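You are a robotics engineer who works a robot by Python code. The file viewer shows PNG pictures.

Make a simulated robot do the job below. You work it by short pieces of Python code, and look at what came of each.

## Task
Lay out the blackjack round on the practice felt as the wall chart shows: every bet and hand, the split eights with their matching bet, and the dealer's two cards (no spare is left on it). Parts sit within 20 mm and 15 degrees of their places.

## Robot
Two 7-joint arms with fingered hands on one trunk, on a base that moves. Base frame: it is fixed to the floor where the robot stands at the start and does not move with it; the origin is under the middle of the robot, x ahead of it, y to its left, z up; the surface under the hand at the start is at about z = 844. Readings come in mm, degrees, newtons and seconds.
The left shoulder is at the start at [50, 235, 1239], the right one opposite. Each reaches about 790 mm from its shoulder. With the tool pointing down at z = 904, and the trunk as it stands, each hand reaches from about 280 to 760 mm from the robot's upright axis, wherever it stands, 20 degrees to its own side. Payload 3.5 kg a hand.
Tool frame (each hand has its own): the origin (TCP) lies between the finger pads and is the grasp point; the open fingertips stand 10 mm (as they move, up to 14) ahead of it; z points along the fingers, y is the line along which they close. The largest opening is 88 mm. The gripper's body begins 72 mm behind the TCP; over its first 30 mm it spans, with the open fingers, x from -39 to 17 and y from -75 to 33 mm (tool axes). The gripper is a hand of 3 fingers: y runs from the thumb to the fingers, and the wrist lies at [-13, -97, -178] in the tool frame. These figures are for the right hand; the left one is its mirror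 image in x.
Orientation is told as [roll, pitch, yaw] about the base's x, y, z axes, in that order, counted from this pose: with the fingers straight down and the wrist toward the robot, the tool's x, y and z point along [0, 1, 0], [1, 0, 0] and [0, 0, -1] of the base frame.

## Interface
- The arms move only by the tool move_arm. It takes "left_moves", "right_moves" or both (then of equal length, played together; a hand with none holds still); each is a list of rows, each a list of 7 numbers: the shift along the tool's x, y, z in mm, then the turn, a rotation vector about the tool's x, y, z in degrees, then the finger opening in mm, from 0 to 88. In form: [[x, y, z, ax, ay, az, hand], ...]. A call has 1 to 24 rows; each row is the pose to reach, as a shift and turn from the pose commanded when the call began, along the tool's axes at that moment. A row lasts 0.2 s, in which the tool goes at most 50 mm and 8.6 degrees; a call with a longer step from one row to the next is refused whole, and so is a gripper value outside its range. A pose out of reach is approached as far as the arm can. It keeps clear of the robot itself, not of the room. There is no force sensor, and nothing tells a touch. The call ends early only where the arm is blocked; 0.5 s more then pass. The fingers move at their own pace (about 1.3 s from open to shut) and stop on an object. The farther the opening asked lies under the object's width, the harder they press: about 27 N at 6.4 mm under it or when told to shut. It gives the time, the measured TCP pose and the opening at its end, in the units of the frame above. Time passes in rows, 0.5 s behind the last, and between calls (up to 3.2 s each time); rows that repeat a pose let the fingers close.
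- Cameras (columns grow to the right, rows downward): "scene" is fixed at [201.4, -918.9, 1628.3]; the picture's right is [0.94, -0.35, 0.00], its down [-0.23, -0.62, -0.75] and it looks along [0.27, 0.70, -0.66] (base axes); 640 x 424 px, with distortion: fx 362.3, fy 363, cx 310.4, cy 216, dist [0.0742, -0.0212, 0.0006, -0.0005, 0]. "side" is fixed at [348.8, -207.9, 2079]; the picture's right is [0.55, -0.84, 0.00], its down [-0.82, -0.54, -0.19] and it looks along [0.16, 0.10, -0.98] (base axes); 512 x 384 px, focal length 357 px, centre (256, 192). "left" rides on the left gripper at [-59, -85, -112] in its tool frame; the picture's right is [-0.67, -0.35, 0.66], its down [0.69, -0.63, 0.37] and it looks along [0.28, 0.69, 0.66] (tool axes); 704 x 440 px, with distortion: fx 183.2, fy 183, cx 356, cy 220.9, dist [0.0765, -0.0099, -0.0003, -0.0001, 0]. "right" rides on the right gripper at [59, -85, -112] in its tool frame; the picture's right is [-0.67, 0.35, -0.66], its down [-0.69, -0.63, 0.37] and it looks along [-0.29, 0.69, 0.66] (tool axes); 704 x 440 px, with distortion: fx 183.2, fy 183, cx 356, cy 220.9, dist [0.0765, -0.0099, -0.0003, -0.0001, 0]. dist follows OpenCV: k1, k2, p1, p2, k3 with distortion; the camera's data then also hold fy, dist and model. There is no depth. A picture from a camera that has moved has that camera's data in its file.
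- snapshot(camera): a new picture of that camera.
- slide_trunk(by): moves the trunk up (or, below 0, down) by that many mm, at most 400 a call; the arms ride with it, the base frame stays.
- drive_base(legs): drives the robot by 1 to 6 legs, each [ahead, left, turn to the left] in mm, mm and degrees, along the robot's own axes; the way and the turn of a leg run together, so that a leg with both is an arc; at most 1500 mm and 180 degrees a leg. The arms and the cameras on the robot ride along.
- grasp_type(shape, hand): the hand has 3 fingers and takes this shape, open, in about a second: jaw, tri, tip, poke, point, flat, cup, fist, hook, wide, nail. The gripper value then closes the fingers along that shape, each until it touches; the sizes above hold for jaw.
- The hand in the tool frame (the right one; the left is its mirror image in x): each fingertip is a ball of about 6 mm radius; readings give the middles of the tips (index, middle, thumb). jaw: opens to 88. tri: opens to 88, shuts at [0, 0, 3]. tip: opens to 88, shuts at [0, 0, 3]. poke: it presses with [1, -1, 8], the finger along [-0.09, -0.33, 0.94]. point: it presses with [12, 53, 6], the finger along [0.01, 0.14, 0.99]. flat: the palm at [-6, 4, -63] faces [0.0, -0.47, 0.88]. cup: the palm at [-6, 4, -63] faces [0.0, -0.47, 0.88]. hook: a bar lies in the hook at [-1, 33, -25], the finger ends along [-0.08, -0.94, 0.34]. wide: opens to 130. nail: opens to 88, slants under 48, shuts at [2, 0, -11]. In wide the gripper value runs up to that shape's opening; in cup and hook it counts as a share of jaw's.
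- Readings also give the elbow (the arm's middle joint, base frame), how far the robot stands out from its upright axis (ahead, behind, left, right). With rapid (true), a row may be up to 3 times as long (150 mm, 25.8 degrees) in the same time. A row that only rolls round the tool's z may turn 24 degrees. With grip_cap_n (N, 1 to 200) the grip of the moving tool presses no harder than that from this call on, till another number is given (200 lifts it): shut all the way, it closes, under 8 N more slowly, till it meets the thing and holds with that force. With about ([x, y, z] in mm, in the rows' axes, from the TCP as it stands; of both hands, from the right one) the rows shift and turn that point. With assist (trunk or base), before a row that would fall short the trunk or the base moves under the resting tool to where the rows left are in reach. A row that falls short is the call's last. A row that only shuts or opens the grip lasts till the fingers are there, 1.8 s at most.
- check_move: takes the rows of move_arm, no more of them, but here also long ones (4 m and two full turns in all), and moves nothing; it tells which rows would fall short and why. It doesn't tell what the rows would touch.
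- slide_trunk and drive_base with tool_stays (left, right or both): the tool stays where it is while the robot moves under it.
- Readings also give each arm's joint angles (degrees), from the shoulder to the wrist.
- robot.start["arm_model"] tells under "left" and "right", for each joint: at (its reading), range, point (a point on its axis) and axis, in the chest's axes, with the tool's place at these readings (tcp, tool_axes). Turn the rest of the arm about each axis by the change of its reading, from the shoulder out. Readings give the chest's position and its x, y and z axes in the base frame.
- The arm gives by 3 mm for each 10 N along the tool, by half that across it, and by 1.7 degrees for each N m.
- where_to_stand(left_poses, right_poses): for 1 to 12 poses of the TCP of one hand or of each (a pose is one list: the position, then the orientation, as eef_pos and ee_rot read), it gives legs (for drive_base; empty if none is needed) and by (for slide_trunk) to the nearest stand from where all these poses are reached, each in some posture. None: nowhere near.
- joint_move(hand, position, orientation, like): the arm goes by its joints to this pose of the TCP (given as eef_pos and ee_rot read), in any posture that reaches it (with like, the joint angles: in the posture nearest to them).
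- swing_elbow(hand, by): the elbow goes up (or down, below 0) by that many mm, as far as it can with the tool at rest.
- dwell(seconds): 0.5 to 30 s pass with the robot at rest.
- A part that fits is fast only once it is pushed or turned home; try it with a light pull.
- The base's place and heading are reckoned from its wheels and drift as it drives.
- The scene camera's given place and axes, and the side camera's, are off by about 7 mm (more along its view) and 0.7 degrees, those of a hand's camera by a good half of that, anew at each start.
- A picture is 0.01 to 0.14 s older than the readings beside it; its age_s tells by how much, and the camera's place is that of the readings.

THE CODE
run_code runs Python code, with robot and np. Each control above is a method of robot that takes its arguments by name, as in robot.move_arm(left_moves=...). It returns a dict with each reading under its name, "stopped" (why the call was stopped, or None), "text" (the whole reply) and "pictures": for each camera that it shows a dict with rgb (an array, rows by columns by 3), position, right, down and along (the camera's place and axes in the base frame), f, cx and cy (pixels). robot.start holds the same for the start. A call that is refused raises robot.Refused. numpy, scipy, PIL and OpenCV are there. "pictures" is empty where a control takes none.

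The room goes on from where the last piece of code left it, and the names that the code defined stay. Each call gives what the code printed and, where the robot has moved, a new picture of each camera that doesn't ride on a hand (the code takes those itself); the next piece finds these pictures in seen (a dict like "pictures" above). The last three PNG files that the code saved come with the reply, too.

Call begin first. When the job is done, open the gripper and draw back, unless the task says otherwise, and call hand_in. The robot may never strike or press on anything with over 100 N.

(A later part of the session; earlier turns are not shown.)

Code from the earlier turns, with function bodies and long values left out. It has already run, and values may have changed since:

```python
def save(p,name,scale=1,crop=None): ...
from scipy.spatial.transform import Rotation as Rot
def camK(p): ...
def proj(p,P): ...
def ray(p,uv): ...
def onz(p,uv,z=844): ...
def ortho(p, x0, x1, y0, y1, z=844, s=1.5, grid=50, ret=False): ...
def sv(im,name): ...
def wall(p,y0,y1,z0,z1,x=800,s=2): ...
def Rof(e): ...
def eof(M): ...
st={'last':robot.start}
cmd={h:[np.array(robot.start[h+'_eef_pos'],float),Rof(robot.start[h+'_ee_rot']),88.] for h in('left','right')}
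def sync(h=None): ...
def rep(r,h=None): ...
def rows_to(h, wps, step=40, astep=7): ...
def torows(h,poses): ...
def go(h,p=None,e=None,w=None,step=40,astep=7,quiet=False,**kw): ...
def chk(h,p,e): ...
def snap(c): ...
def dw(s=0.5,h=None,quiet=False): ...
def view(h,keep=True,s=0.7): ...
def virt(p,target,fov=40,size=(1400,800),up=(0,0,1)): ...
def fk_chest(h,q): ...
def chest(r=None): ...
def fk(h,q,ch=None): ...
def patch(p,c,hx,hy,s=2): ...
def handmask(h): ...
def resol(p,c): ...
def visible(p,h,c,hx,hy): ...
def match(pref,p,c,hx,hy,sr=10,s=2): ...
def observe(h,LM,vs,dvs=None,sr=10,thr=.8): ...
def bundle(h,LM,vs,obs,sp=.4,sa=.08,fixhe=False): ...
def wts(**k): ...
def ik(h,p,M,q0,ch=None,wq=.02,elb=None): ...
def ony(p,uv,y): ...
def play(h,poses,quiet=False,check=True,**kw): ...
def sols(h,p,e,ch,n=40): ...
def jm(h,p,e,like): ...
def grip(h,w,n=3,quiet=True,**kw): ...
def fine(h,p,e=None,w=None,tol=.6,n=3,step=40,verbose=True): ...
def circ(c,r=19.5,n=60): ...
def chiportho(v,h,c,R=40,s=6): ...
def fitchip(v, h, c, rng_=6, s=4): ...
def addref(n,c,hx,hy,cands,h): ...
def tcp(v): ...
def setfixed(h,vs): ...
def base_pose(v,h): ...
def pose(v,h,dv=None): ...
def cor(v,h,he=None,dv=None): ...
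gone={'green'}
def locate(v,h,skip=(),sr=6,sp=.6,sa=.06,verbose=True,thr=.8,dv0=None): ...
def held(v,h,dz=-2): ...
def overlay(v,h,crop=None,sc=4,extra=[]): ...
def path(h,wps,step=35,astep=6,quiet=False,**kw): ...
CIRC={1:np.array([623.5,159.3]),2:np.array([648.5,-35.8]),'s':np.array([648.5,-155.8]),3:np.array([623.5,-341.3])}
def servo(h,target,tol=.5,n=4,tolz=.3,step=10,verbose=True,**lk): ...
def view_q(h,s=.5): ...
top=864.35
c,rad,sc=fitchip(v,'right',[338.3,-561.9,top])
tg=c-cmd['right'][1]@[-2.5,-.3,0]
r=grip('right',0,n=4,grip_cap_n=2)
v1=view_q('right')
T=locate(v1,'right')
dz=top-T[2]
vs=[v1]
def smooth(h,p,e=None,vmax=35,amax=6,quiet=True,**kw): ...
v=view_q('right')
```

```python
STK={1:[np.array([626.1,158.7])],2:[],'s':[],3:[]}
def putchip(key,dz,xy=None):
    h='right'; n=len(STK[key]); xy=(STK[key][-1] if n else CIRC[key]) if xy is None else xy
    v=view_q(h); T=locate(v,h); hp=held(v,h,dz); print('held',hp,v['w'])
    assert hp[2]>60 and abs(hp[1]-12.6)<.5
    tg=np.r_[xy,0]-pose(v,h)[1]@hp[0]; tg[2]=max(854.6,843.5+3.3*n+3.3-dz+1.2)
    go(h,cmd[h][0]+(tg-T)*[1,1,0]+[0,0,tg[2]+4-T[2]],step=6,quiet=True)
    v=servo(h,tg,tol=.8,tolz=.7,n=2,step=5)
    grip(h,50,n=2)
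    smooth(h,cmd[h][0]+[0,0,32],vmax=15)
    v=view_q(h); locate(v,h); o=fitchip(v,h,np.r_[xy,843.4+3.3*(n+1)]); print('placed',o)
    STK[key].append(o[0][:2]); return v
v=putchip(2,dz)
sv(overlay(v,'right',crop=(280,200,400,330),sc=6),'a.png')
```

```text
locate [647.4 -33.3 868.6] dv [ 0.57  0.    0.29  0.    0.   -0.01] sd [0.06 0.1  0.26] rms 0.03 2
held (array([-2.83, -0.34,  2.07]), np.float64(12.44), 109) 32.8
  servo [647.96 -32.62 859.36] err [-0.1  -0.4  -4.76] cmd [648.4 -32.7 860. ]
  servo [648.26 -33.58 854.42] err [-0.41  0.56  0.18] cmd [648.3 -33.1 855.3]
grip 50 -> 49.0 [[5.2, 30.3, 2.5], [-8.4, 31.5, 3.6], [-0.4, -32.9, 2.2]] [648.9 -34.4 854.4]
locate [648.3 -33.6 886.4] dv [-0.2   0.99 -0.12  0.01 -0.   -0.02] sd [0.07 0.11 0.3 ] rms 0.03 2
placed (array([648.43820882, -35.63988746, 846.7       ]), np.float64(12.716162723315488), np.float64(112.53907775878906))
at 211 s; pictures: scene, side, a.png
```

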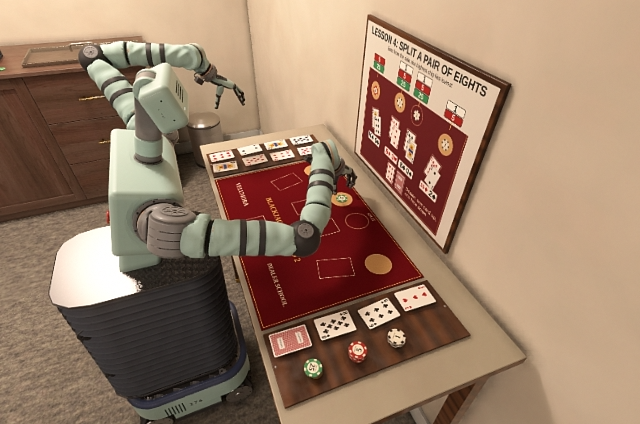

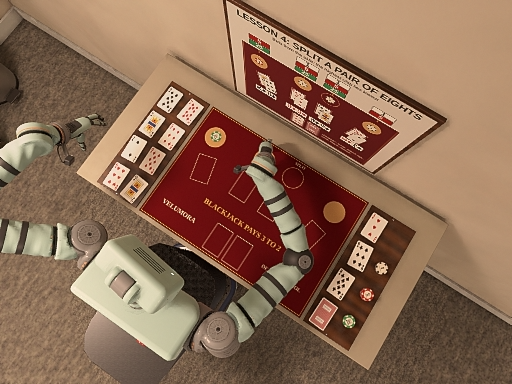

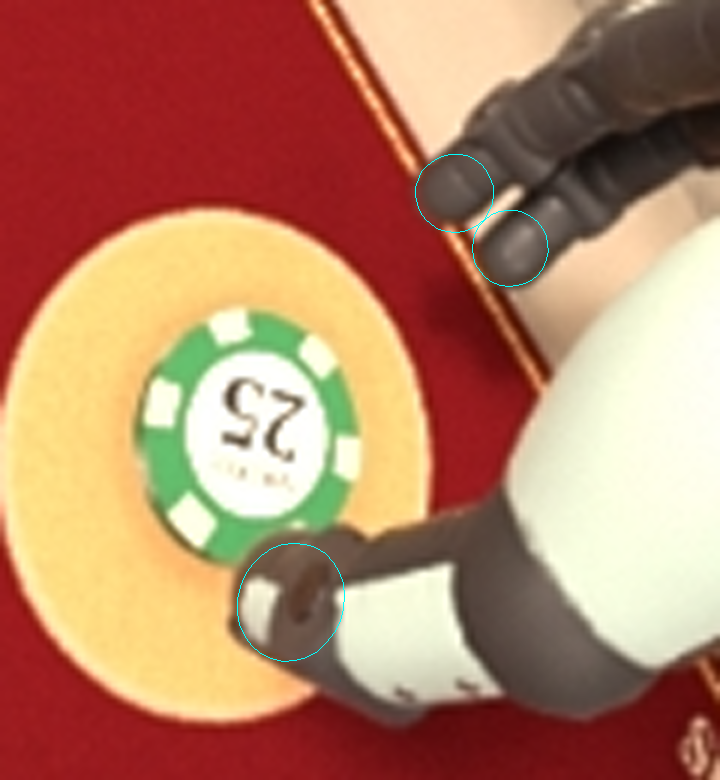

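```python
SRC={'green':np.array([338.4,-561.9,861.05]),'red':np.array([443.2,-566.1,874.45]),'white':np.array([543.5,-565.5,867.75])}
def pickchip(col,depth=2.05):
    h='right'; c=SRC[col].copy(); gone.add(col)
    if cmd[h][0][1]>-450:
        smooth(h,[cmd[h][0][0],cmd[h][0][1],905],vmax=25)
        if cmd[h][0][1]>-250: smooth(h,[520,-330,910],[0,0,10],vmax=45)
    cmd[h][2]=50
    smooth(h,[c[0],c[1]+2.5,908],[0,0,0],vmax=45)
    smooth(h,[c[0],c[1]+2.5,c[2]+20],vmax=15)
    v=view_q(h); locate(v,h); c,rad,sc=fitchip(v,h,c); print('chip',c,rad,sc); assert sc>40
    tg=c-cmd[h][1]@[-2.6,-.3,0]; tg[2]=c[2]+depth
    T=pose(v,h)[0]; go(h,cmd[h][0]+tg+[0,0,3]-T,step=8,quiet=True)
    v=servo(h,tg,tol=.7,tolz=.3,n=5)
    grip(h,0,n=4,grip_cap_n=2)
    v1=view_q(h); T=locate(v1,h,verbose=False); dz=c[2]-T[2]; print('dz',round(dz,2),held(v1,h,dz),v1['w'])
    go(h,cmd[h][0]+[0,0,7],step=3.5,quiet=True)
    v2=view_q(h); print(held(v2,h,dz),v2['w'])
    smooth(h,cmd[h][0]*[1,1,0]+[0,0,c[2]+50],vmax=15)
    v3=view_q(h); locate(v3,h,verbose=False); print(held(v3,h,dz),v3['w']); o=fitchip(v3,h,c-[0,0,3.3]); print('left on stack',o)
    SRC[col]=c-[0,0,3.3]
    sv(np.hstack([overlay(v,h,crop=(295,220,380,310),sc=6) for v in (v1,v2,v3)]),'a.png')
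    return dz
dz=pickchip('green')
```

```text
locate [ 337.7 -559.9  880.7] dv [-0.55  0.57  0.17  0.   -0.08 -0.  ] sd [0.07 0.06 0.19] rms 0.11 9
chip [ 337.769119   -561.84691517  861.05      ] 12.664515664774127 114.873291015625
  servo [ 337.74 -559.78  866.  ] err [ 0.33  0.53 -2.9 ] cmd [ 338.7 -558.7  866.4]
  servo [ 338.08 -558.72  863.44] err [-0.01 -0.53 -0.34] cmd [ 339.1 -558.2  863.5]
  servo [ 339.   -559.    862.87] err [-0.93 -0.25  0.23] cmd [ 339.  -558.6  863.2]
  servo [ 338.7  -559.89  862.82] err [-0.63  0.64  0.28] cmd [ 338.3 -558.8  863.4]
grip 0 -> 34.0 [[4.5, 22.4, 3.1], [-8.9, 23.3, 2.7], [0.7, -24.6, 3.2]] [ 338.9 -559.3  862.6]
dz -2.0 (array([-2.56,  0.07,  2.  ]), np.float64(12.69), 116) 33.9
(array([-2.51, -0.12,  2.  ]), np.float64(12.65), 115) 33.5
(array([-2.51,  0.26,  2.  ]), np.float64(12.62), 115) 34.9
left on stack (array([ 338.629671  , -561.70598545,  857.75      ]), np.float64(12.735143604315196), np.float64(112.02340698242188))
at 228 s; pictures: scene, side, a.png
```

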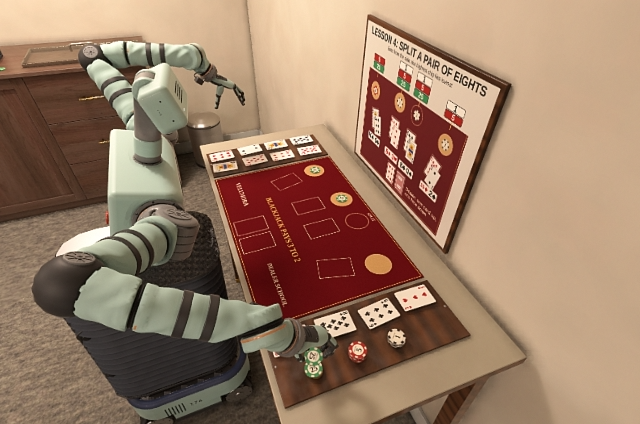

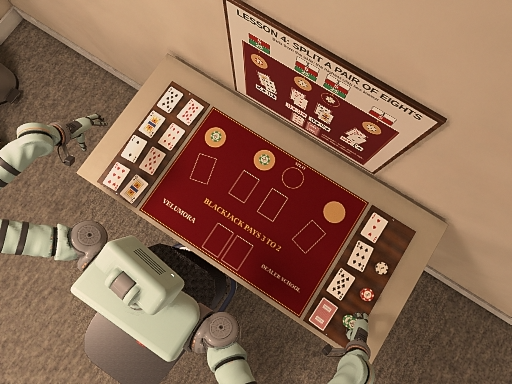

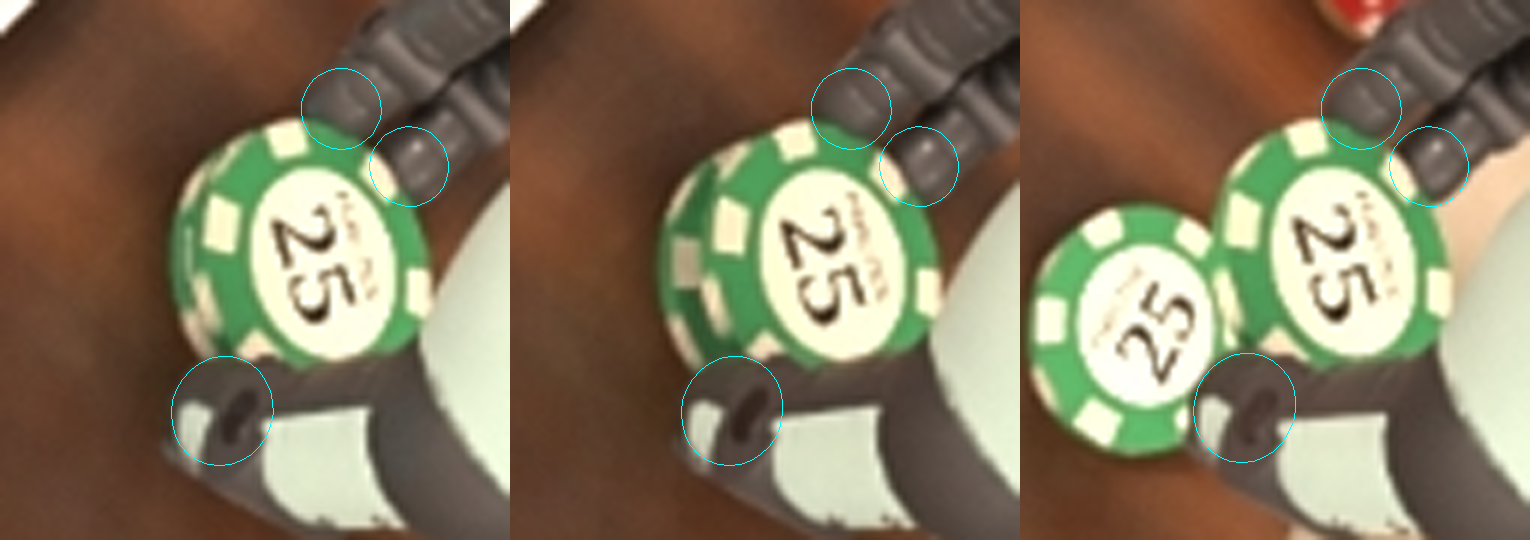

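```python
YAW={1:35,2:20,'s':10,3:0}
def carry(key,dz):
    h='right'; xy=STK[key][-1] if STK[key] else CIRC[key]
    e=[0,0,YAW[key]]; T=np.r_[xy,0]-Rof(e)@[-2.7,-.2,0]; T[2]=878
    mid=[520,-400,900] if key==3 else [530,-320,895]
    if cmd[h][0][0]>500: mid=[545,-400,900]
    smooth(h,mid,[0,0,min(10,YAW[key])])
    v=view_q(h); hp=held(v,h,dz); print('mid',hp,v['w']); assert hp[2]>50
    if key==1:
        smooth(h,[560,20,885],[0,0,28]); v=view_q(h); hp=held(v,h,dz); print('mid2',hp,v['w']); assert hp[2]>50
    smooth(h,T,e); print('elbow',st['last']['right_elbow'])
carry('s',dz); v=putchip('s',dz)
sv(overlay(v,'right',crop=(280,200,400,330),sc=6),'a.png')
```

```text
mid (array([-2.85, -0.16,  1.99]), np.float64(12.58), 108) 34.1
elbow [366.1, -388.2, 978.7]
locate [ 648.1 -153.6  875.6] dv [ 0.28  1.03 -0.17  0.02 -0.01 -0.05] sd [0.09 0.1  0.21] rms 0.18 4
held (array([-3.02, -0.15,  1.99]), np.float64(12.59), 115) 34.1
  servo [ 647.3  -152.07  859.08] err [ 0.81 -0.74 -4.48] cmd [ 648.2 -152.3  861. ]
  servo [ 647.99 -152.49  855.41] err [ 0.12 -0.32 -0.81] cmd [ 649.  -153.1  856.5]
  servo [ 648.71 -152.87  854.76] err [-0.6   0.06 -0.16] cmd [ 649.1 -153.3  855.9]
grip 50 -> 49.5 [[5.1, 30.7, 3.5], [-9.1, 30.7, 3.0], [-0.2, -30.1, 2.9]] [ 648.1 -152.2  855.3]
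locate [ 649.  -153.6  886.9] dv [-0.59  0.12 -0.07  0.01 -0.   -0.03] sd [0.09 0.1  0.22] rms 0.17 4
placed (array([ 649.52908215, -156.31883711,  846.7       ]), np.float64(12.768207820532805), np.float64(111.47628784179688))
at 242 s; pictures: scene, side, a.png
```

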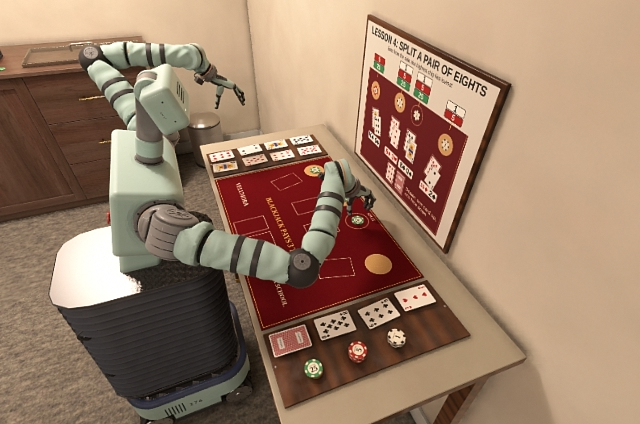

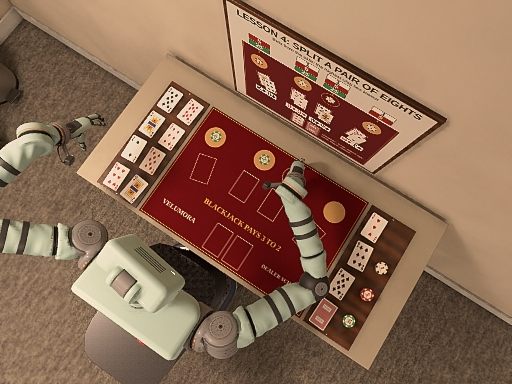

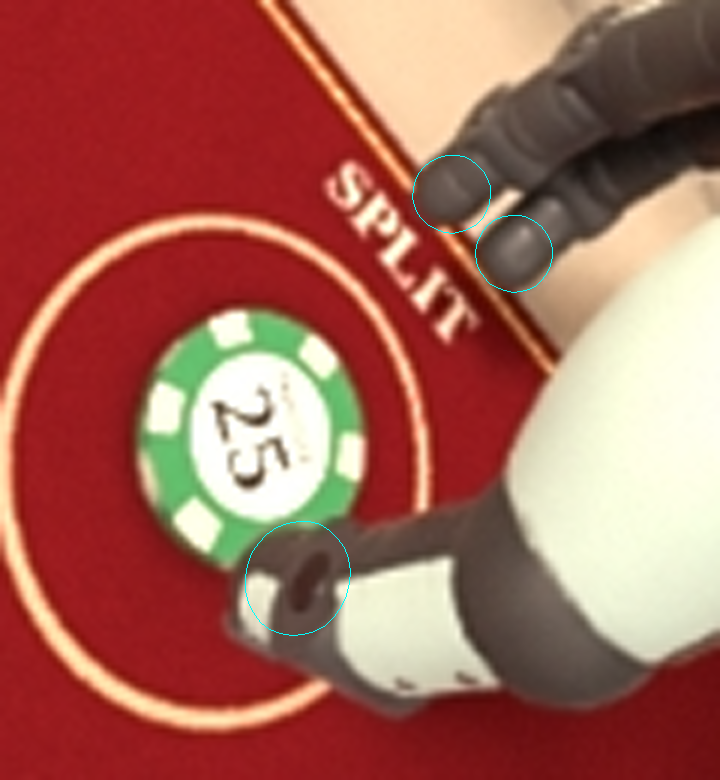

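```python
gone|={'c1','c2','cs'}
dz=pickchip('red')
```

```text
locate [ 442.4 -563.8  894.9] dv [ 0.59  0.26  0.15  0.02 -0.01  0.04] sd [0.14 0.1  0.26] rms 0.07 5
chip [ 442.32241541 -566.09589802  874.45      ] 12.642990742527504 138.89773559570312
  servo [ 442.56 -564.01  878.99] err [ 0.06  0.51 -2.49] cmd [ 443.4 -563.3  879.1]
  servo [ 443.06 -563.34  876.62] err [-0.44 -0.16 -0.12] cmd [ 443.5 -562.8  876.6]
grip 0 -> 32.8 [[5.0, 21.9, 4.3], [-8.8, 23.0, 4.2], [0.0, -24.4, 3.6]] [ 442.4 -564.   876.6]
dz -2.31 (array([-3.53, -0.29,  2.33]), np.float64(12.59), 143) 32.8
(array([-3.49, -0.35,  2.32]), np.float64(12.47), 138) 32.6
(array([-3.56, -0.36,  2.32]), np.float64(12.45), 138) 32.6
left on stack (array([ 442.51726512, -566.67129449,  871.15      ]), np.float64(12.600695844786177), np.float64(138.20689392089844))
at 256 s; pictures: scene, side, a.png
```

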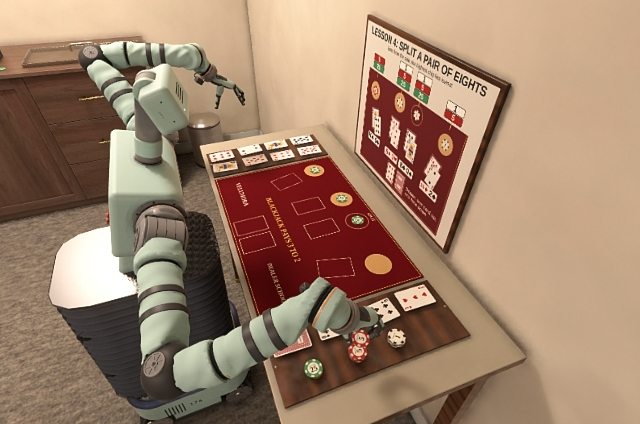

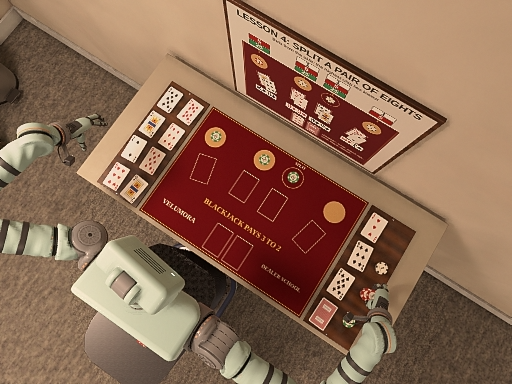

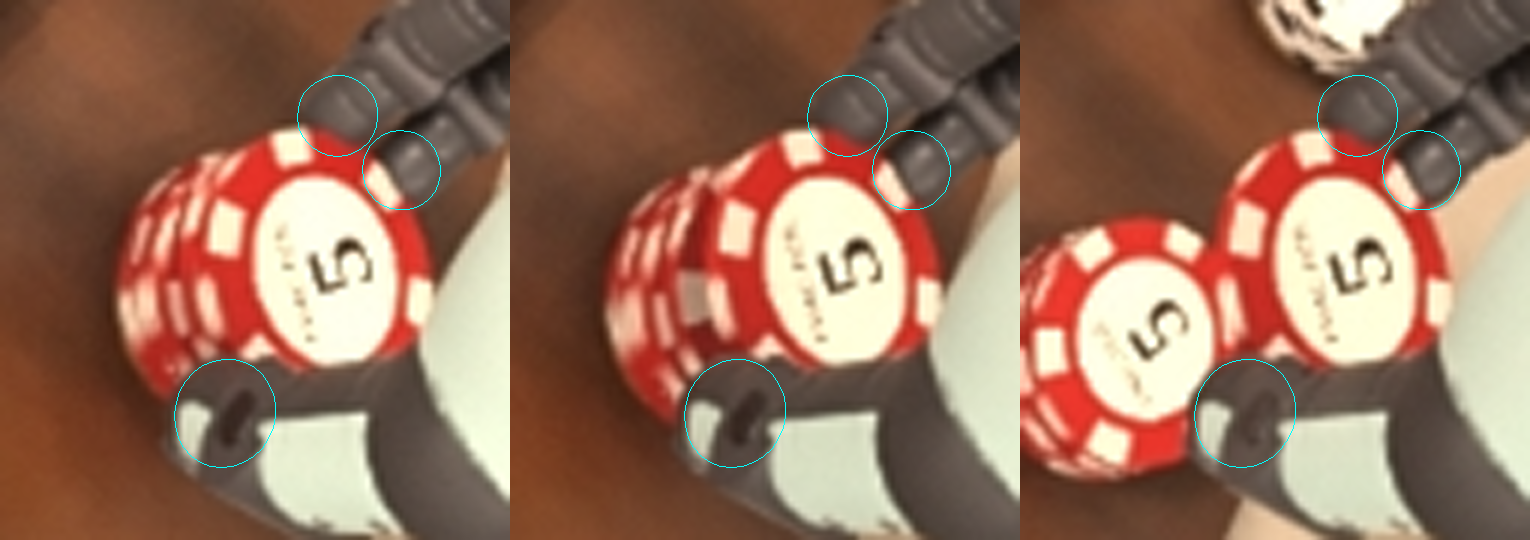

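```python
carry(3,dz); v=putchip(3,dz); gone.add('c3')
sv(overlay(v,'right',crop=(280,200,400,330),sc=5),'b.png')
dz=pickchip('red',depth=1.9)
```

```text
mid (array([-3.8 , -0.27,  2.33]), np.float64(12.39), 133) 32.4
elbow [277.0, -483.4, 995.3]
locate [ 624.1 -338.5  876.2] dv [-0.62 -0.24 -0.15 -0.    0.    0.04] sd [0.06 0.12 0.28] rms 0.05 2
held (array([-3.98, -0.27,  2.33]), np.float64(12.37), 134) 32.2
  servo [ 623.02 -338.19  859.09] err [ 0.74  0.87 -4.49] cmd [ 623.4 -337.5  860.4]
  servo [ 623.21 -336.89  854.62] err [ 0.55 -0.42 -0.02] cmd [ 624.1 -336.6  855.9]
grip 50 -> 51.2 [[4.3, 31.5, 3.4], [-10.0, 31.0, 3.7], [-0.4, -32.2, 2.9]] [ 623.6 -335.4  855.1]
locate [ 624.  -337.4  887.3] dv [-0.69  0.09  0.01 -0.    0.    0.06] sd [0.07 0.15 0.33] rms 0.08 2
placed (array([ 623.06374707, -341.25391181,  846.7       ]), np.float64(12.655985486160592), np.float64(137.34661865234375))
locate [ 441.  -564.4  890.9] dv [-0.21  0.28  0.45  0.01 -0.03  0.01] sd [0.13 0.09 0.27] rms 0.08 5
chip [ 442.59072408 -566.734339    871.15      ] 12.63763086667725 141.26754760742188
  servo [ 443.23 -563.7   876.9 ] err [-0.34 -0.44 -3.85] cmd [ 444.2 -563.3  876.3]
  servo [ 443.41 -564.05  871.72] err [-0.52 -0.09  1.33] cmd [ 443.8 -563.8  872.5]
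  servo [ 442.41 -563.89  873.05] err [ 0.48 -0.24 -0.  ] cmd [ 443.4 -563.8  873.5]
grip 0 -> 33.0 [[4.9, 21.2, 3.0], [-10.1, 21.2, 4.1], [-0.1, -26.9, 2.9]] [ 442.3 -563.9  873.4]
dz -2.01 (array([-2.62, -1.38,  2.01]), np.float64(12.65), 137) 33.0
(array([-2.63, -1.38,  2.01]), np.float64(12.57), 138) 32.9
(array([-2.63, -1.36,  2.01]), np.float64(12.62), 143) 32.9
left on stack (array([ 440.64962192, -565.90991916,  867.85      ]), np.float64(12.708149495634284), np.float64(145.0421905517578))
at 281 s; pictures: scene, side, b.png, a.png
```

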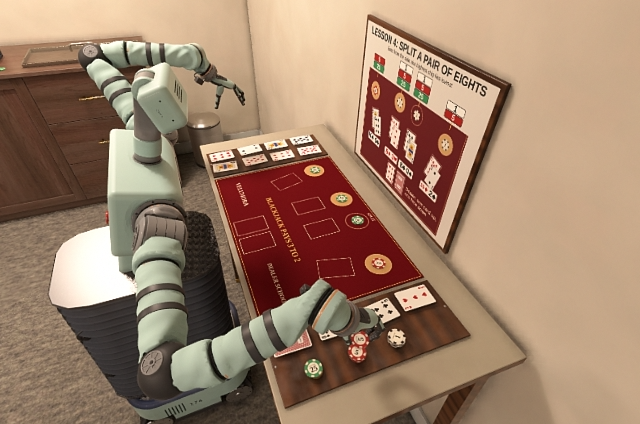

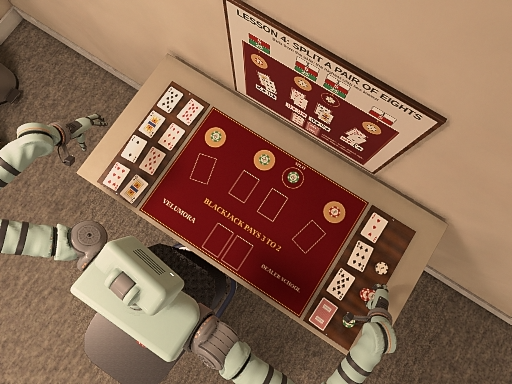

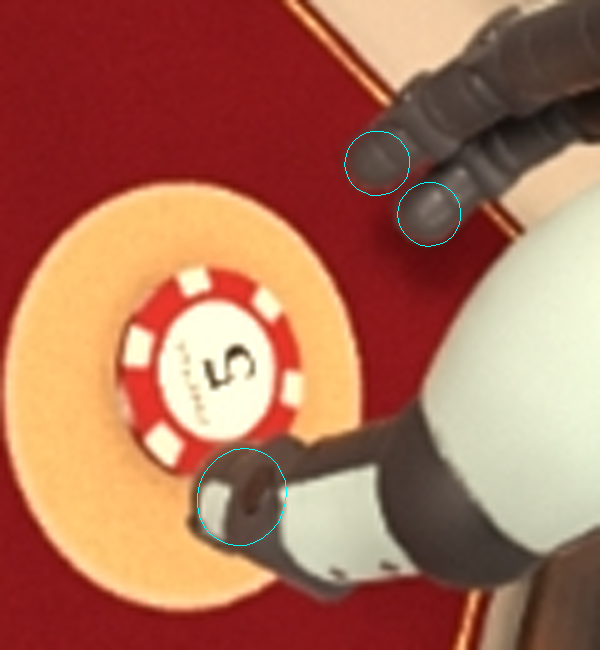

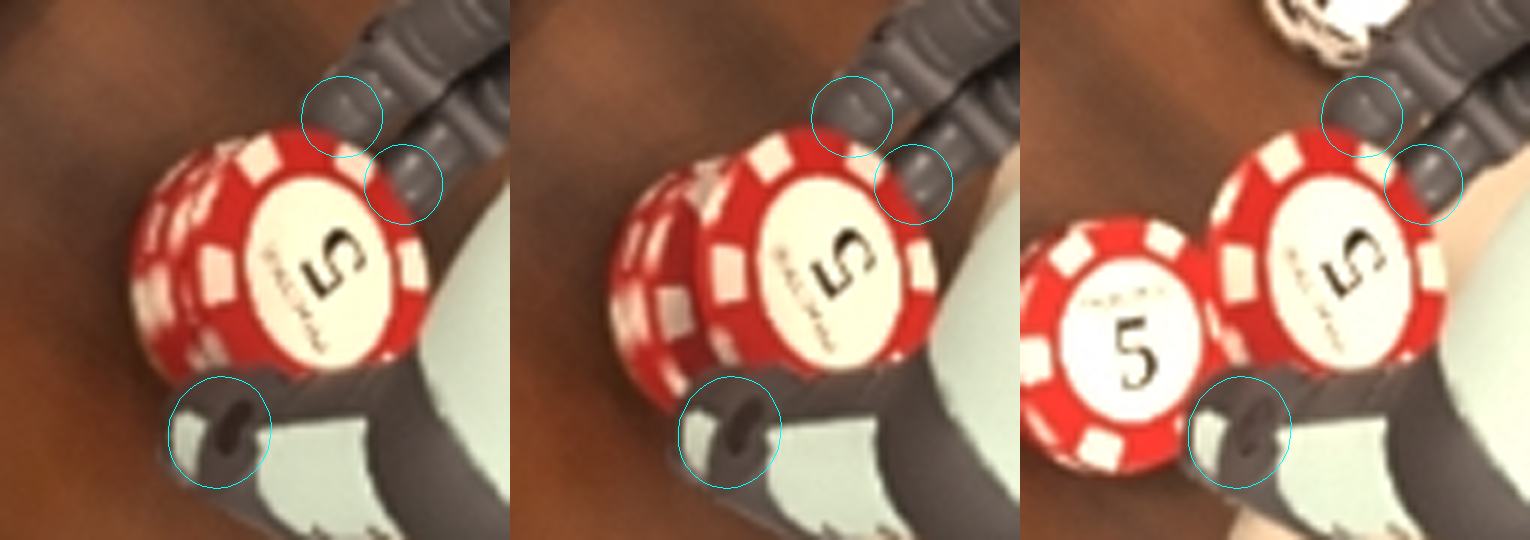

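```python
carry(1,dz); v=putchip(1,dz)
sv(overlay(v,'right',crop=(280,200,400,330),sc=6),'b.png')
```

```text
mid (array([-2.5 , -1.05,  2.  ]), np.float64(12.54), 138) 33.1
Traceback (most recent call last):
  File "code45", line 2, in <module>
    carry(1,dz); v=putchip(1,dz)
    ~~~~~^^^^^^
  File "code42", line 11, in carry
    smooth(h,[560,20,885],[0,0,28]); v=view_q(h); hp=held(v,h,dz); print('mid2',hp,v['w']); assert hp[2]>50
    ~~~~~~^^^^^^^^^^^^^^^^^^^^^^^^^
  File "code39", line 7, in smooth
    return play(h,[(p0+(p-p0)*k,M0@Rot.from_rotvec(rv*k).as_matrix(),w) for k in s],quiet=quiet,**kw)
  File "code16", line 7, in play
    if not t.startswith('every row is in reach'): raise RuntimeError(t)
                                                  ^^^^^^^^^^^^^^^^^^^^^
RuntimeError: right hand would fall short: row 8, 9, 10, 11, 12, 13, 14, 15 (row 8: joint 1, 2 at its end (1 is at the shoulder); short by 5.0 mm and 0.0 degrees; another posture of the arm reaches the last pose; with assist the robot looks for a place from which the rows are in reach)
right fingertips at the last pose, as now bent (base frame): [[576.0, 34.0, 881.0], [583.0, 21.0, 880.0], [537.0, 7.0, 881.0]]
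at 284 s; pictures: scene, side
```

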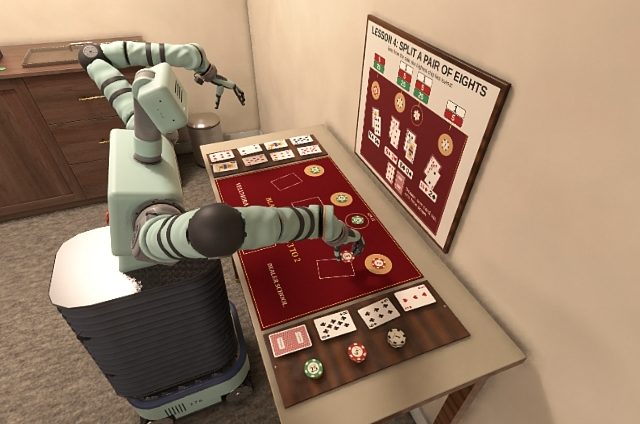

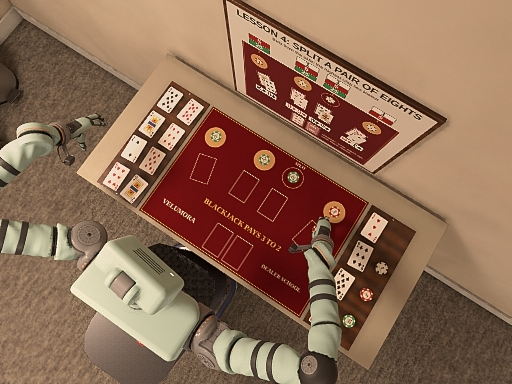

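```python
print(st['last']['right_joint angles'],st['last']['right_elbow'])
r=robot.swing_elbow(hand='right',by=-120); rep(r,'right'); print(r['right_joint angles'],r['right_elbow'])
v=view_q('right'); print(held(v,'right',dz),v['w'])
print(chk('right',[560,20,885],[0,0,28]))
```

```text
[-16.3, 134.4, 18.2, 114.1, 99.8, -28.7, 50.2] [206.6, -451.8, 1214.3]
right pos [530.8, -320.8, 893.8] rot [0.2, 0.0, 9.8] w 33.1 t 285.6 
[-58.3, 120.7, 71.0, 112.5, 94.8, -51.1, 54.3] [197.3, -496.6, 1141.0]
(array([-2.22, -1.12,  2.  ]), np.float64(12.53), 131) 33.1
right hand would fall short: row 1 (row 1: joint 1, 2 at its end (1 is at the shoulder); short by 159.0 mm and 9.0 degrees; another posture of the arm reaches the last pose; with assist the robot looks for a place from which the rows are in reach)
right fingertips at the last pose, as now bent (base frame): [[576.0, 34.0, 881.0], [583.0, 21.0, 880.0], [537.0, 7.0, 881.0]]
at 286 s; pictures: scene, side
```

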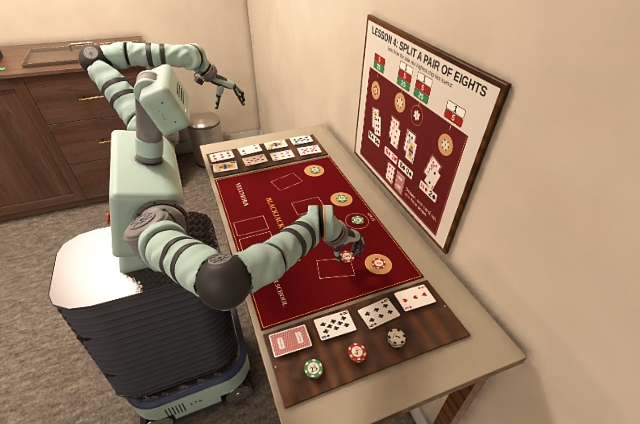

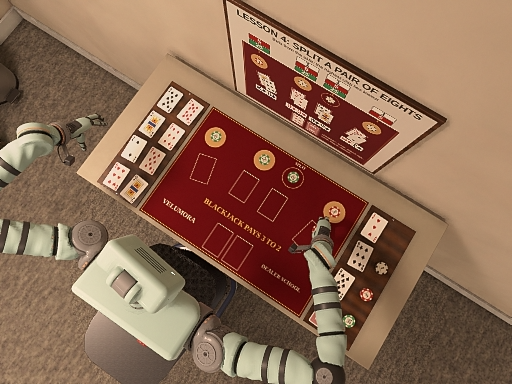

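```python
sync('right')
smooth('right',[470,-560,915],[0,0,0]); r=st['last']; print(r['right_joint angles'],r['right_elbow'])
r=robot.swing_elbow(hand='right',by=float(1020-r['right_elbow'][2])); rep(r,'right'); print(r['right_joint angles'],r['right_elbow'])
v=view_q('right'); print(held(v,'right',dz),v['w'])
print(chk('right',[560,20,885],[0,0,28]))
```

```text
[-44.1, 96.6, 57.3, 93.4, 117.9, -59.7, 13.9] [84.9, -536.1, 1098.5]
right pos [470.0, -559.7, 915.9] rot [-0.5, -0.2, 0.1] w 33.1 t 290.0 
[-8.5, 85.2, 39.6, 95.2, 110.5, -80.9, 22.8] [93.4, -541.2, 1019.7]
(array([-2.38, -1.01,  2.03]), np.float64(12.57), 131) 33.1
every row is in reach
right fingertips at the last pose, as now bent (base frame): [[574.0, 35.0, 881.0], [581.0, 21.0, 880.0], [535.0, 8.0, 881.0]]
at 291 s; pictures: scene, side
```

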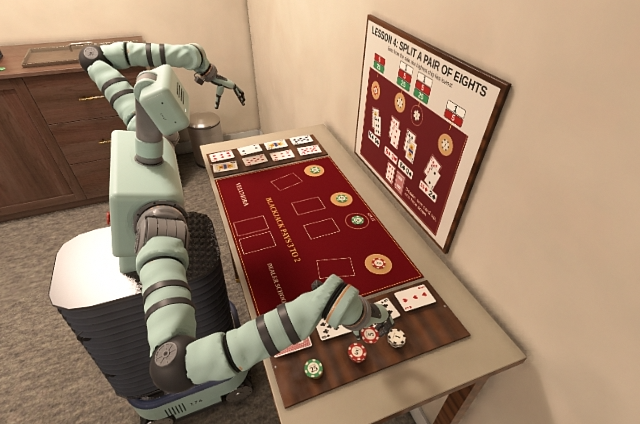

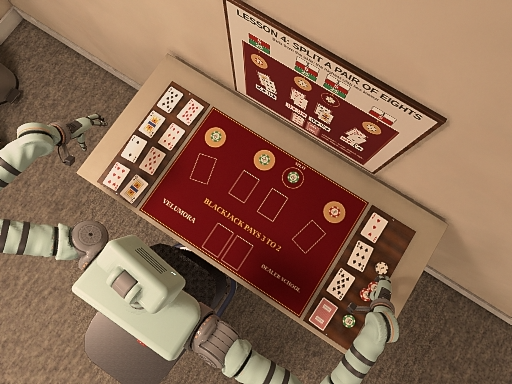

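```python
def carry(key,dz):
    h='right'; xy=STK[key][-1] if STK[key] else CIRC[key]
    r=st['last']
    if r['right_elbow'][2]>1045 and key!=3:
        r=robot.swing_elbow(hand=h,by=float(1015-r['right_elbow'][2])); st['last']=r
    e=[0,0,YAW[key]]; T=np.r_[xy,0]-Rof(e)@[-2.3,-.4,0]; T[2]=880
    smooth(h,[570,-380,902],[0,0,min(10,YAW[key])])
    v=view_q(h); hp=held(v,h,dz); print('mid',hp,v['w'],st['last']['right_joint angles'],st['last']['right_elbow']); assert hp[2]>30
    if key==1:
        smooth(h,[570,20,885],[0,0,28]); v=view_q(h); hp=held(v,h,dz); print('mid2',hp,v['w']); assert hp[2]>30
    smooth(h,T,e); print('elbow',st['last']['right_elbow'])
carry(1,dz); v=putchip(1,dz)
sv(overlay(v,'right',crop=(280,200,400,330),sc=6),'b.png')
```

```text
mid (array([-2.24, -1.03,  2.01]), np.float64(12.59), 140) 32.7 [46.3, 85.5, -18.9, 104.0, 98.7, -76.6, 42.3] [215.6, -521.7, 1031.1]
mid2 (array([-2.24, -1.02,  2.01]), np.float64(12.55), 144) 32.7
elbow [404.9, -150.4, 1006.3]
locate [622.6 162.4 878.1] dv [0.17 1.16 0.21 0.   0.   0.  ] sd [0.07 0.1  0.28] rms 0.02 2
held (array([-2.23, -0.95,  2.01]), np.float64(12.58), 146) 32.7
  servo [624.84 160.55 859.28] err [ 0.76  0.53 -4.68] cmd [628.1 159.4 860.5]
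  servo [625.88 160.72 854.99] err [-0.28  0.35 -0.39] cmd [628.8 160.  855.8]
grip 50 -> 49.3 [[5.7, 30.6, 2.6], [-10.0, 30.6, 4.2], [-0.2, -32.4, 2.7]] [625.5 159.5 855.9]
locate [626.1 161.6 886.2] dv [ 0.12  0.57  0.39 -0.    0.    0.03] sd [0.08 0.12 0.32] rms 0.06 2
placed (array([625.75051687, 158.62517291, 850.        ]), np.float64(12.646954965367108), np.float64(147.3779296875))
at 307 s; pictures: scene, side, b.png
```

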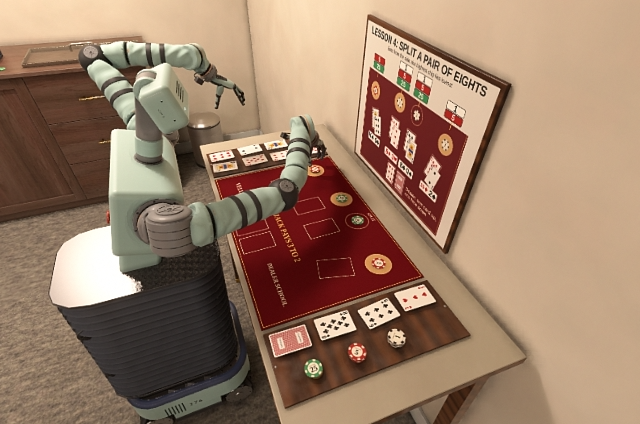

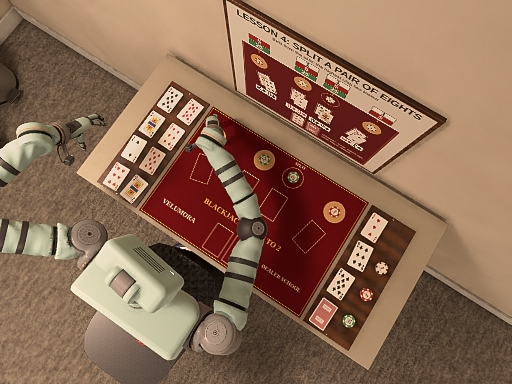

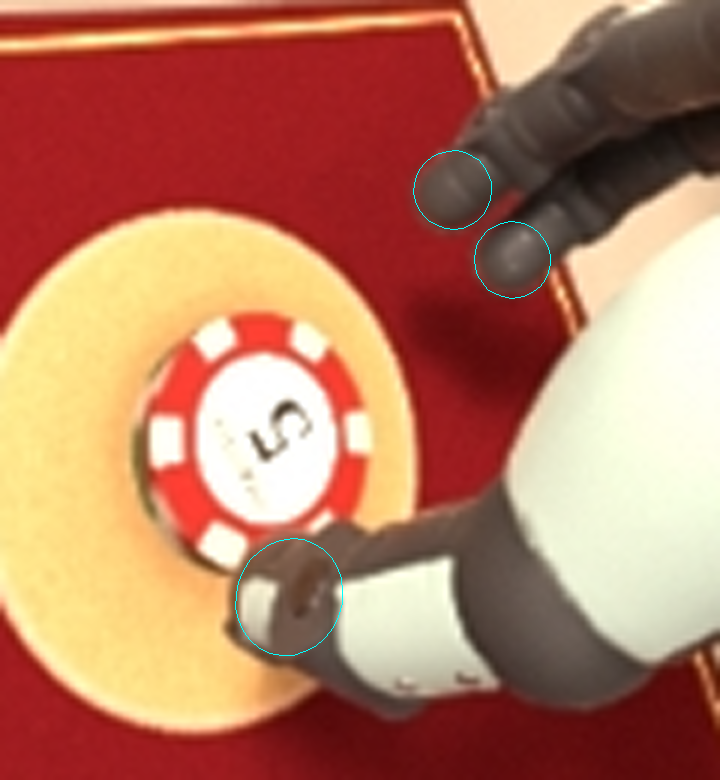

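```python
import inspect
def pickchip(col,depth=1.95):
    h='right'; c=SRC[col].copy(); gone.add(col)
    if cmd[h][0][1]>-450:
        smooth(h,[cmd[h][0][0],cmd[h][0][1],905],vmax=25)
        if cmd[h][0][1]>-250: smooth(h,[560,-360,910],[0,0,10],vmax=45)
    cmd[h][2]=50
    smooth(h,[c[0],c[1]+2.2,908],[0,0,0],vmax=45)
    smooth(h,[c[0],c[1]+2.2,c[2]+20],vmax=15)
    v=view_q(h); locate(v,h); c2,rad,sc=fitchip(v,h,c); print('chip',c2,rad,sc,st['last']['right_elbow'])
    if col=='white': c2=fitwhite(v,h,c); print('white',c2)
    else: assert sc>40
    c=c2
    tg=c-cmd[h][1]@[-2.2,-.4,0]; tg[2]=c[2]+depth
    T=pose(v,h)[0]; go(h,cmd[h][0]+tg+[0,0,3]-T,step=8,quiet=True)
    v=servo(h,tg,tol=.7,tolz=.3,n=5)
    grip(h,0,n=4,grip_cap_n=2)
    v1=view_q(h); T=locate(v1,h,verbose=False); dz=c[2]-T[2]; print('dz',round(dz,2),held(v1,h,dz),v1['w'])
    go(h,cmd[h][0]+[0,0,7],step=3.5,quiet=True)
    v2=view_q(h); print(held(v2,h,dz),v2['w'])
    smooth(h,cmd[h][0]*[1,1,0]+[0,0,c[2]+50],vmax=15)
    v3=view_q(h); locate(v3,h,verbose=False); print(held(v3,h,dz),v3['w']); o=fitchip(v3,h,c-[0,0,3.3]); print('left on stack',o)
    SRC[col]=c-[0,0,3.3]
    sv(np.hstack([overlay(v,h,crop=(295,220,380,310),sc=6) for v in (v1,v2,v3)]),'a.png')
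    return dz
dz=pickchip('red')
```

```text
locate [ 442.7 -564.7  889.4] dv [ 0.22  0.18  0.99  0.01 -0.02 -0.  ] sd [0.13 0.08 0.27] rms 0.06 5
chip [ 440.6338285  -565.78847189  867.85      ] 12.5880551152805 143.9633026123047 [68.6, -539.5, 989.3]
  servo [ 441.38 -563.84  872.37] err [-0.35  0.25 -2.57] cmd [ 440.9 -563.5  871.3]
  servo [ 441.19 -562.91  870.21] err [-0.15 -0.67 -0.41] cmd [ 440.6 -563.2  868.7]
  servo [ 441.19 -562.94  870.19] err [-0.16 -0.65 -0.39] cmd [ 440.5 -563.8  868.4]
  servo [ 440.88 -564.01  870.41] err [ 0.15  0.42 -0.61] cmd [ 440.3 -564.3  868.1]
  servo [ 440.96 -564.12  869.64] err [0.07 0.54 0.16] cmd [ 440.5 -563.9  867.6]
grip 0 -> 33.3 [[5.1, 22.4, 3.6], [-9.2, 20.9, 3.7], [0.0, -25.4, 3.8]] [ 441.1 -563.4  868.4]
dz -1.89 (array([-1.72, -0.98,  1.91]), np.float64(12.6), 131) 33.3
(array([-1.6 , -0.86,  1.9 ]), np.float64(12.65), 141) 33.3
(array([-1.59, -0.83,  1.91]), np.float64(12.65), 142) 33.3
left on stack (array([ 439.46233576, -566.26645531,  864.55      ]), np.float64(12.661193672505005), np.float64(137.59144592285156))
at 326 s; pictures: scene, side, a.png
```

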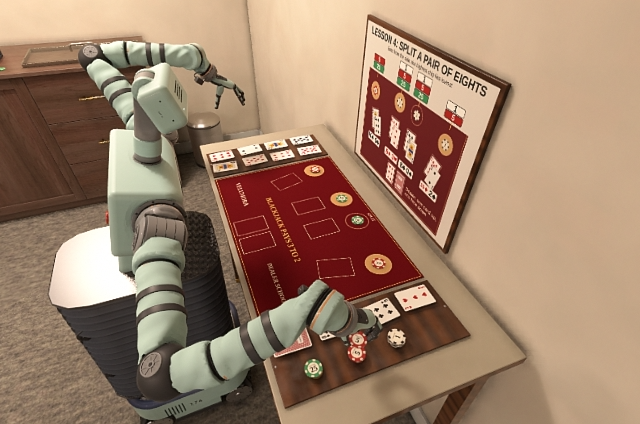

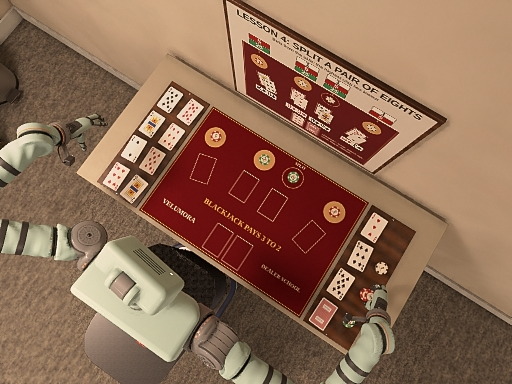

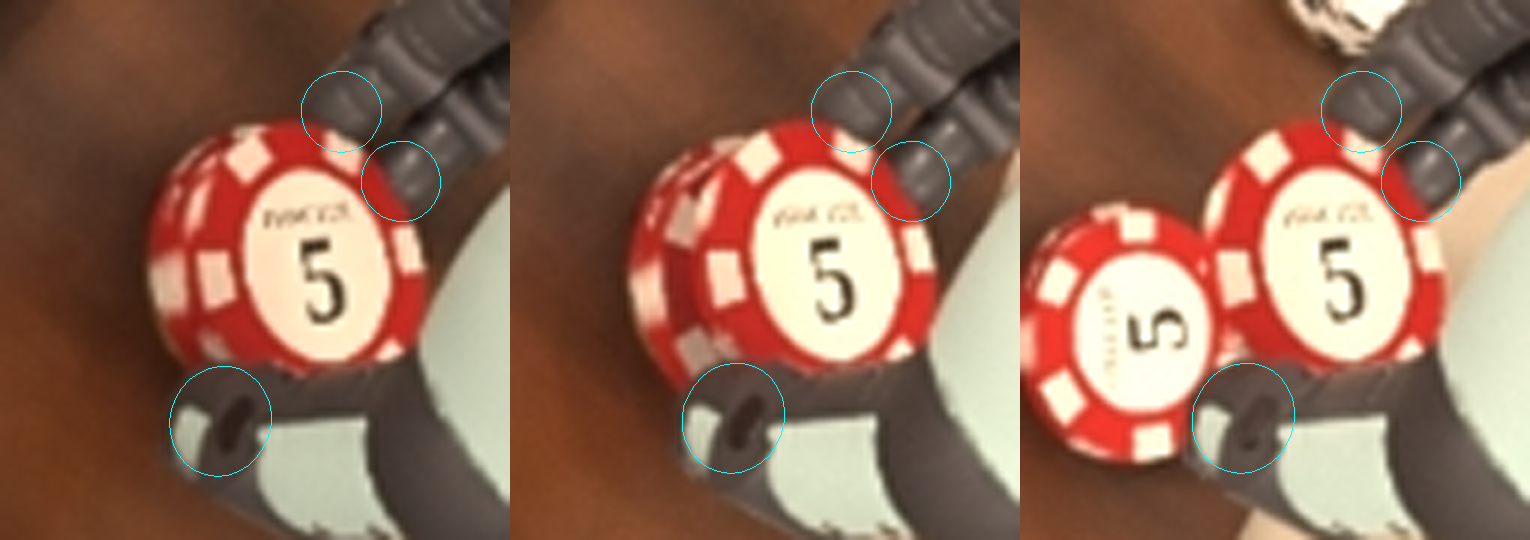

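```python
carry(2,dz); v=putchip(2,dz)
sv(overlay(v,'right',crop=(280,200,400,330),sc=5),'b.png')
dz=pickchip('red')
```

```text
mid (array([-1.31, -0.74,  1.89]), np.float64(12.59), 136) 33.2 [47.1, 86.3, -19.5, 104.3, 99.2, -76.2, 42.5] [212.5, -521.3, 1033.9]
elbow [400.5, -310.2, 979.1]
locate [646.5 -32.4 878.9] dv [ 0.69  0.36 -0.18  0.01 -0.   -0.02] sd [0.07 0.11 0.29] rms 0.03 2
held (array([-1.35, -0.76,  1.9 ]), np.float64(12.56), 143) 33.2
  servo [648.12 -34.53 858.72] err [ 0.57  0.43 -4.12] cmd [650.2 -35.  859.7]
  servo [647.94 -34.15 855.02] err [ 0.75  0.05 -0.42] cmd [650.8 -34.6 855.5]
grip 50 -> 48.9 [[5.0, 30.7, 4.1], [-8.3, 30.5, 4.5], [-0.8, -31.9, 2.9]] [647.1 -34.  855.2]
locate [649.6 -34.4 887.1] dv [-0.14 -0.13 -0.07  0.    0.   -0.01] sd [0.07 0.11 0.3 ] rms 0.02 2
placed (array([647.59319769, -35.75425635, 850.        ]), np.float64(12.664924673143412), np.float64(149.23638916015625))
locate [ 440.4 -563.   886.9] dv [-0.64 -0.09 -0.26 -0.02 -0.   -0.09] sd [0.14 0.08 0.26] rms 0.06 5
chip [ 439.41592004 -566.06645118  864.55      ] 12.597611682165772 142.900146484375 [67.3, -539.9, 994.2]
  servo [ 440.71 -563.59  869.55] err [-0.9  -0.28 -3.05] cmd [ 440.  -564.5  867.2]
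  servo [ 439.68 -564.09  865.8 ] err [0.13 0.23 0.7 ] cmd [ 439.1 -564.7  864.1]
  servo [ 439.69 -564.09  865.79] err [0.12 0.23 0.71] cmd [ 439.3 -564.6  864.7]
  servo [ 439.82 -564.17  866.96] err [-0.    0.31 -0.46] cmd [ 439.4 -564.4  865.2]
  servo [ 439.81 -564.18  866.96] err [ 0.01  0.31 -0.46] cmd [ 439.4 -564.1  864.9]
  servo [ 439.86 -564.32  866.19] err [-0.05  0.45  0.31] cmd [ 439.4 -563.9  864.5]
grip 0 -> 33.4 [[5.8, 22.0, 4.1], [-9.7, 23.0, 3.4], [0.1, -25.2, 3.6]] [ 440.  -563.7  866.2]
dz -1.72 (array([-1.84, -0.35,  1.73]), np.float64(12.63), 123) 33.4
(array([-1.81, -0.34,  1.73]), np.float64(12.7), 132) 33.3
(array([-1.8 , -0.34,  1.73]), np.float64(12.73), 140) 33.3
left on stack (array([ 438.67947661, -565.51883716,  861.25      ]), np.float64(12.63199065810843), np.float64(140.4866485595703))
at 359 s; pictures: scene, side, b.png, a.png
```

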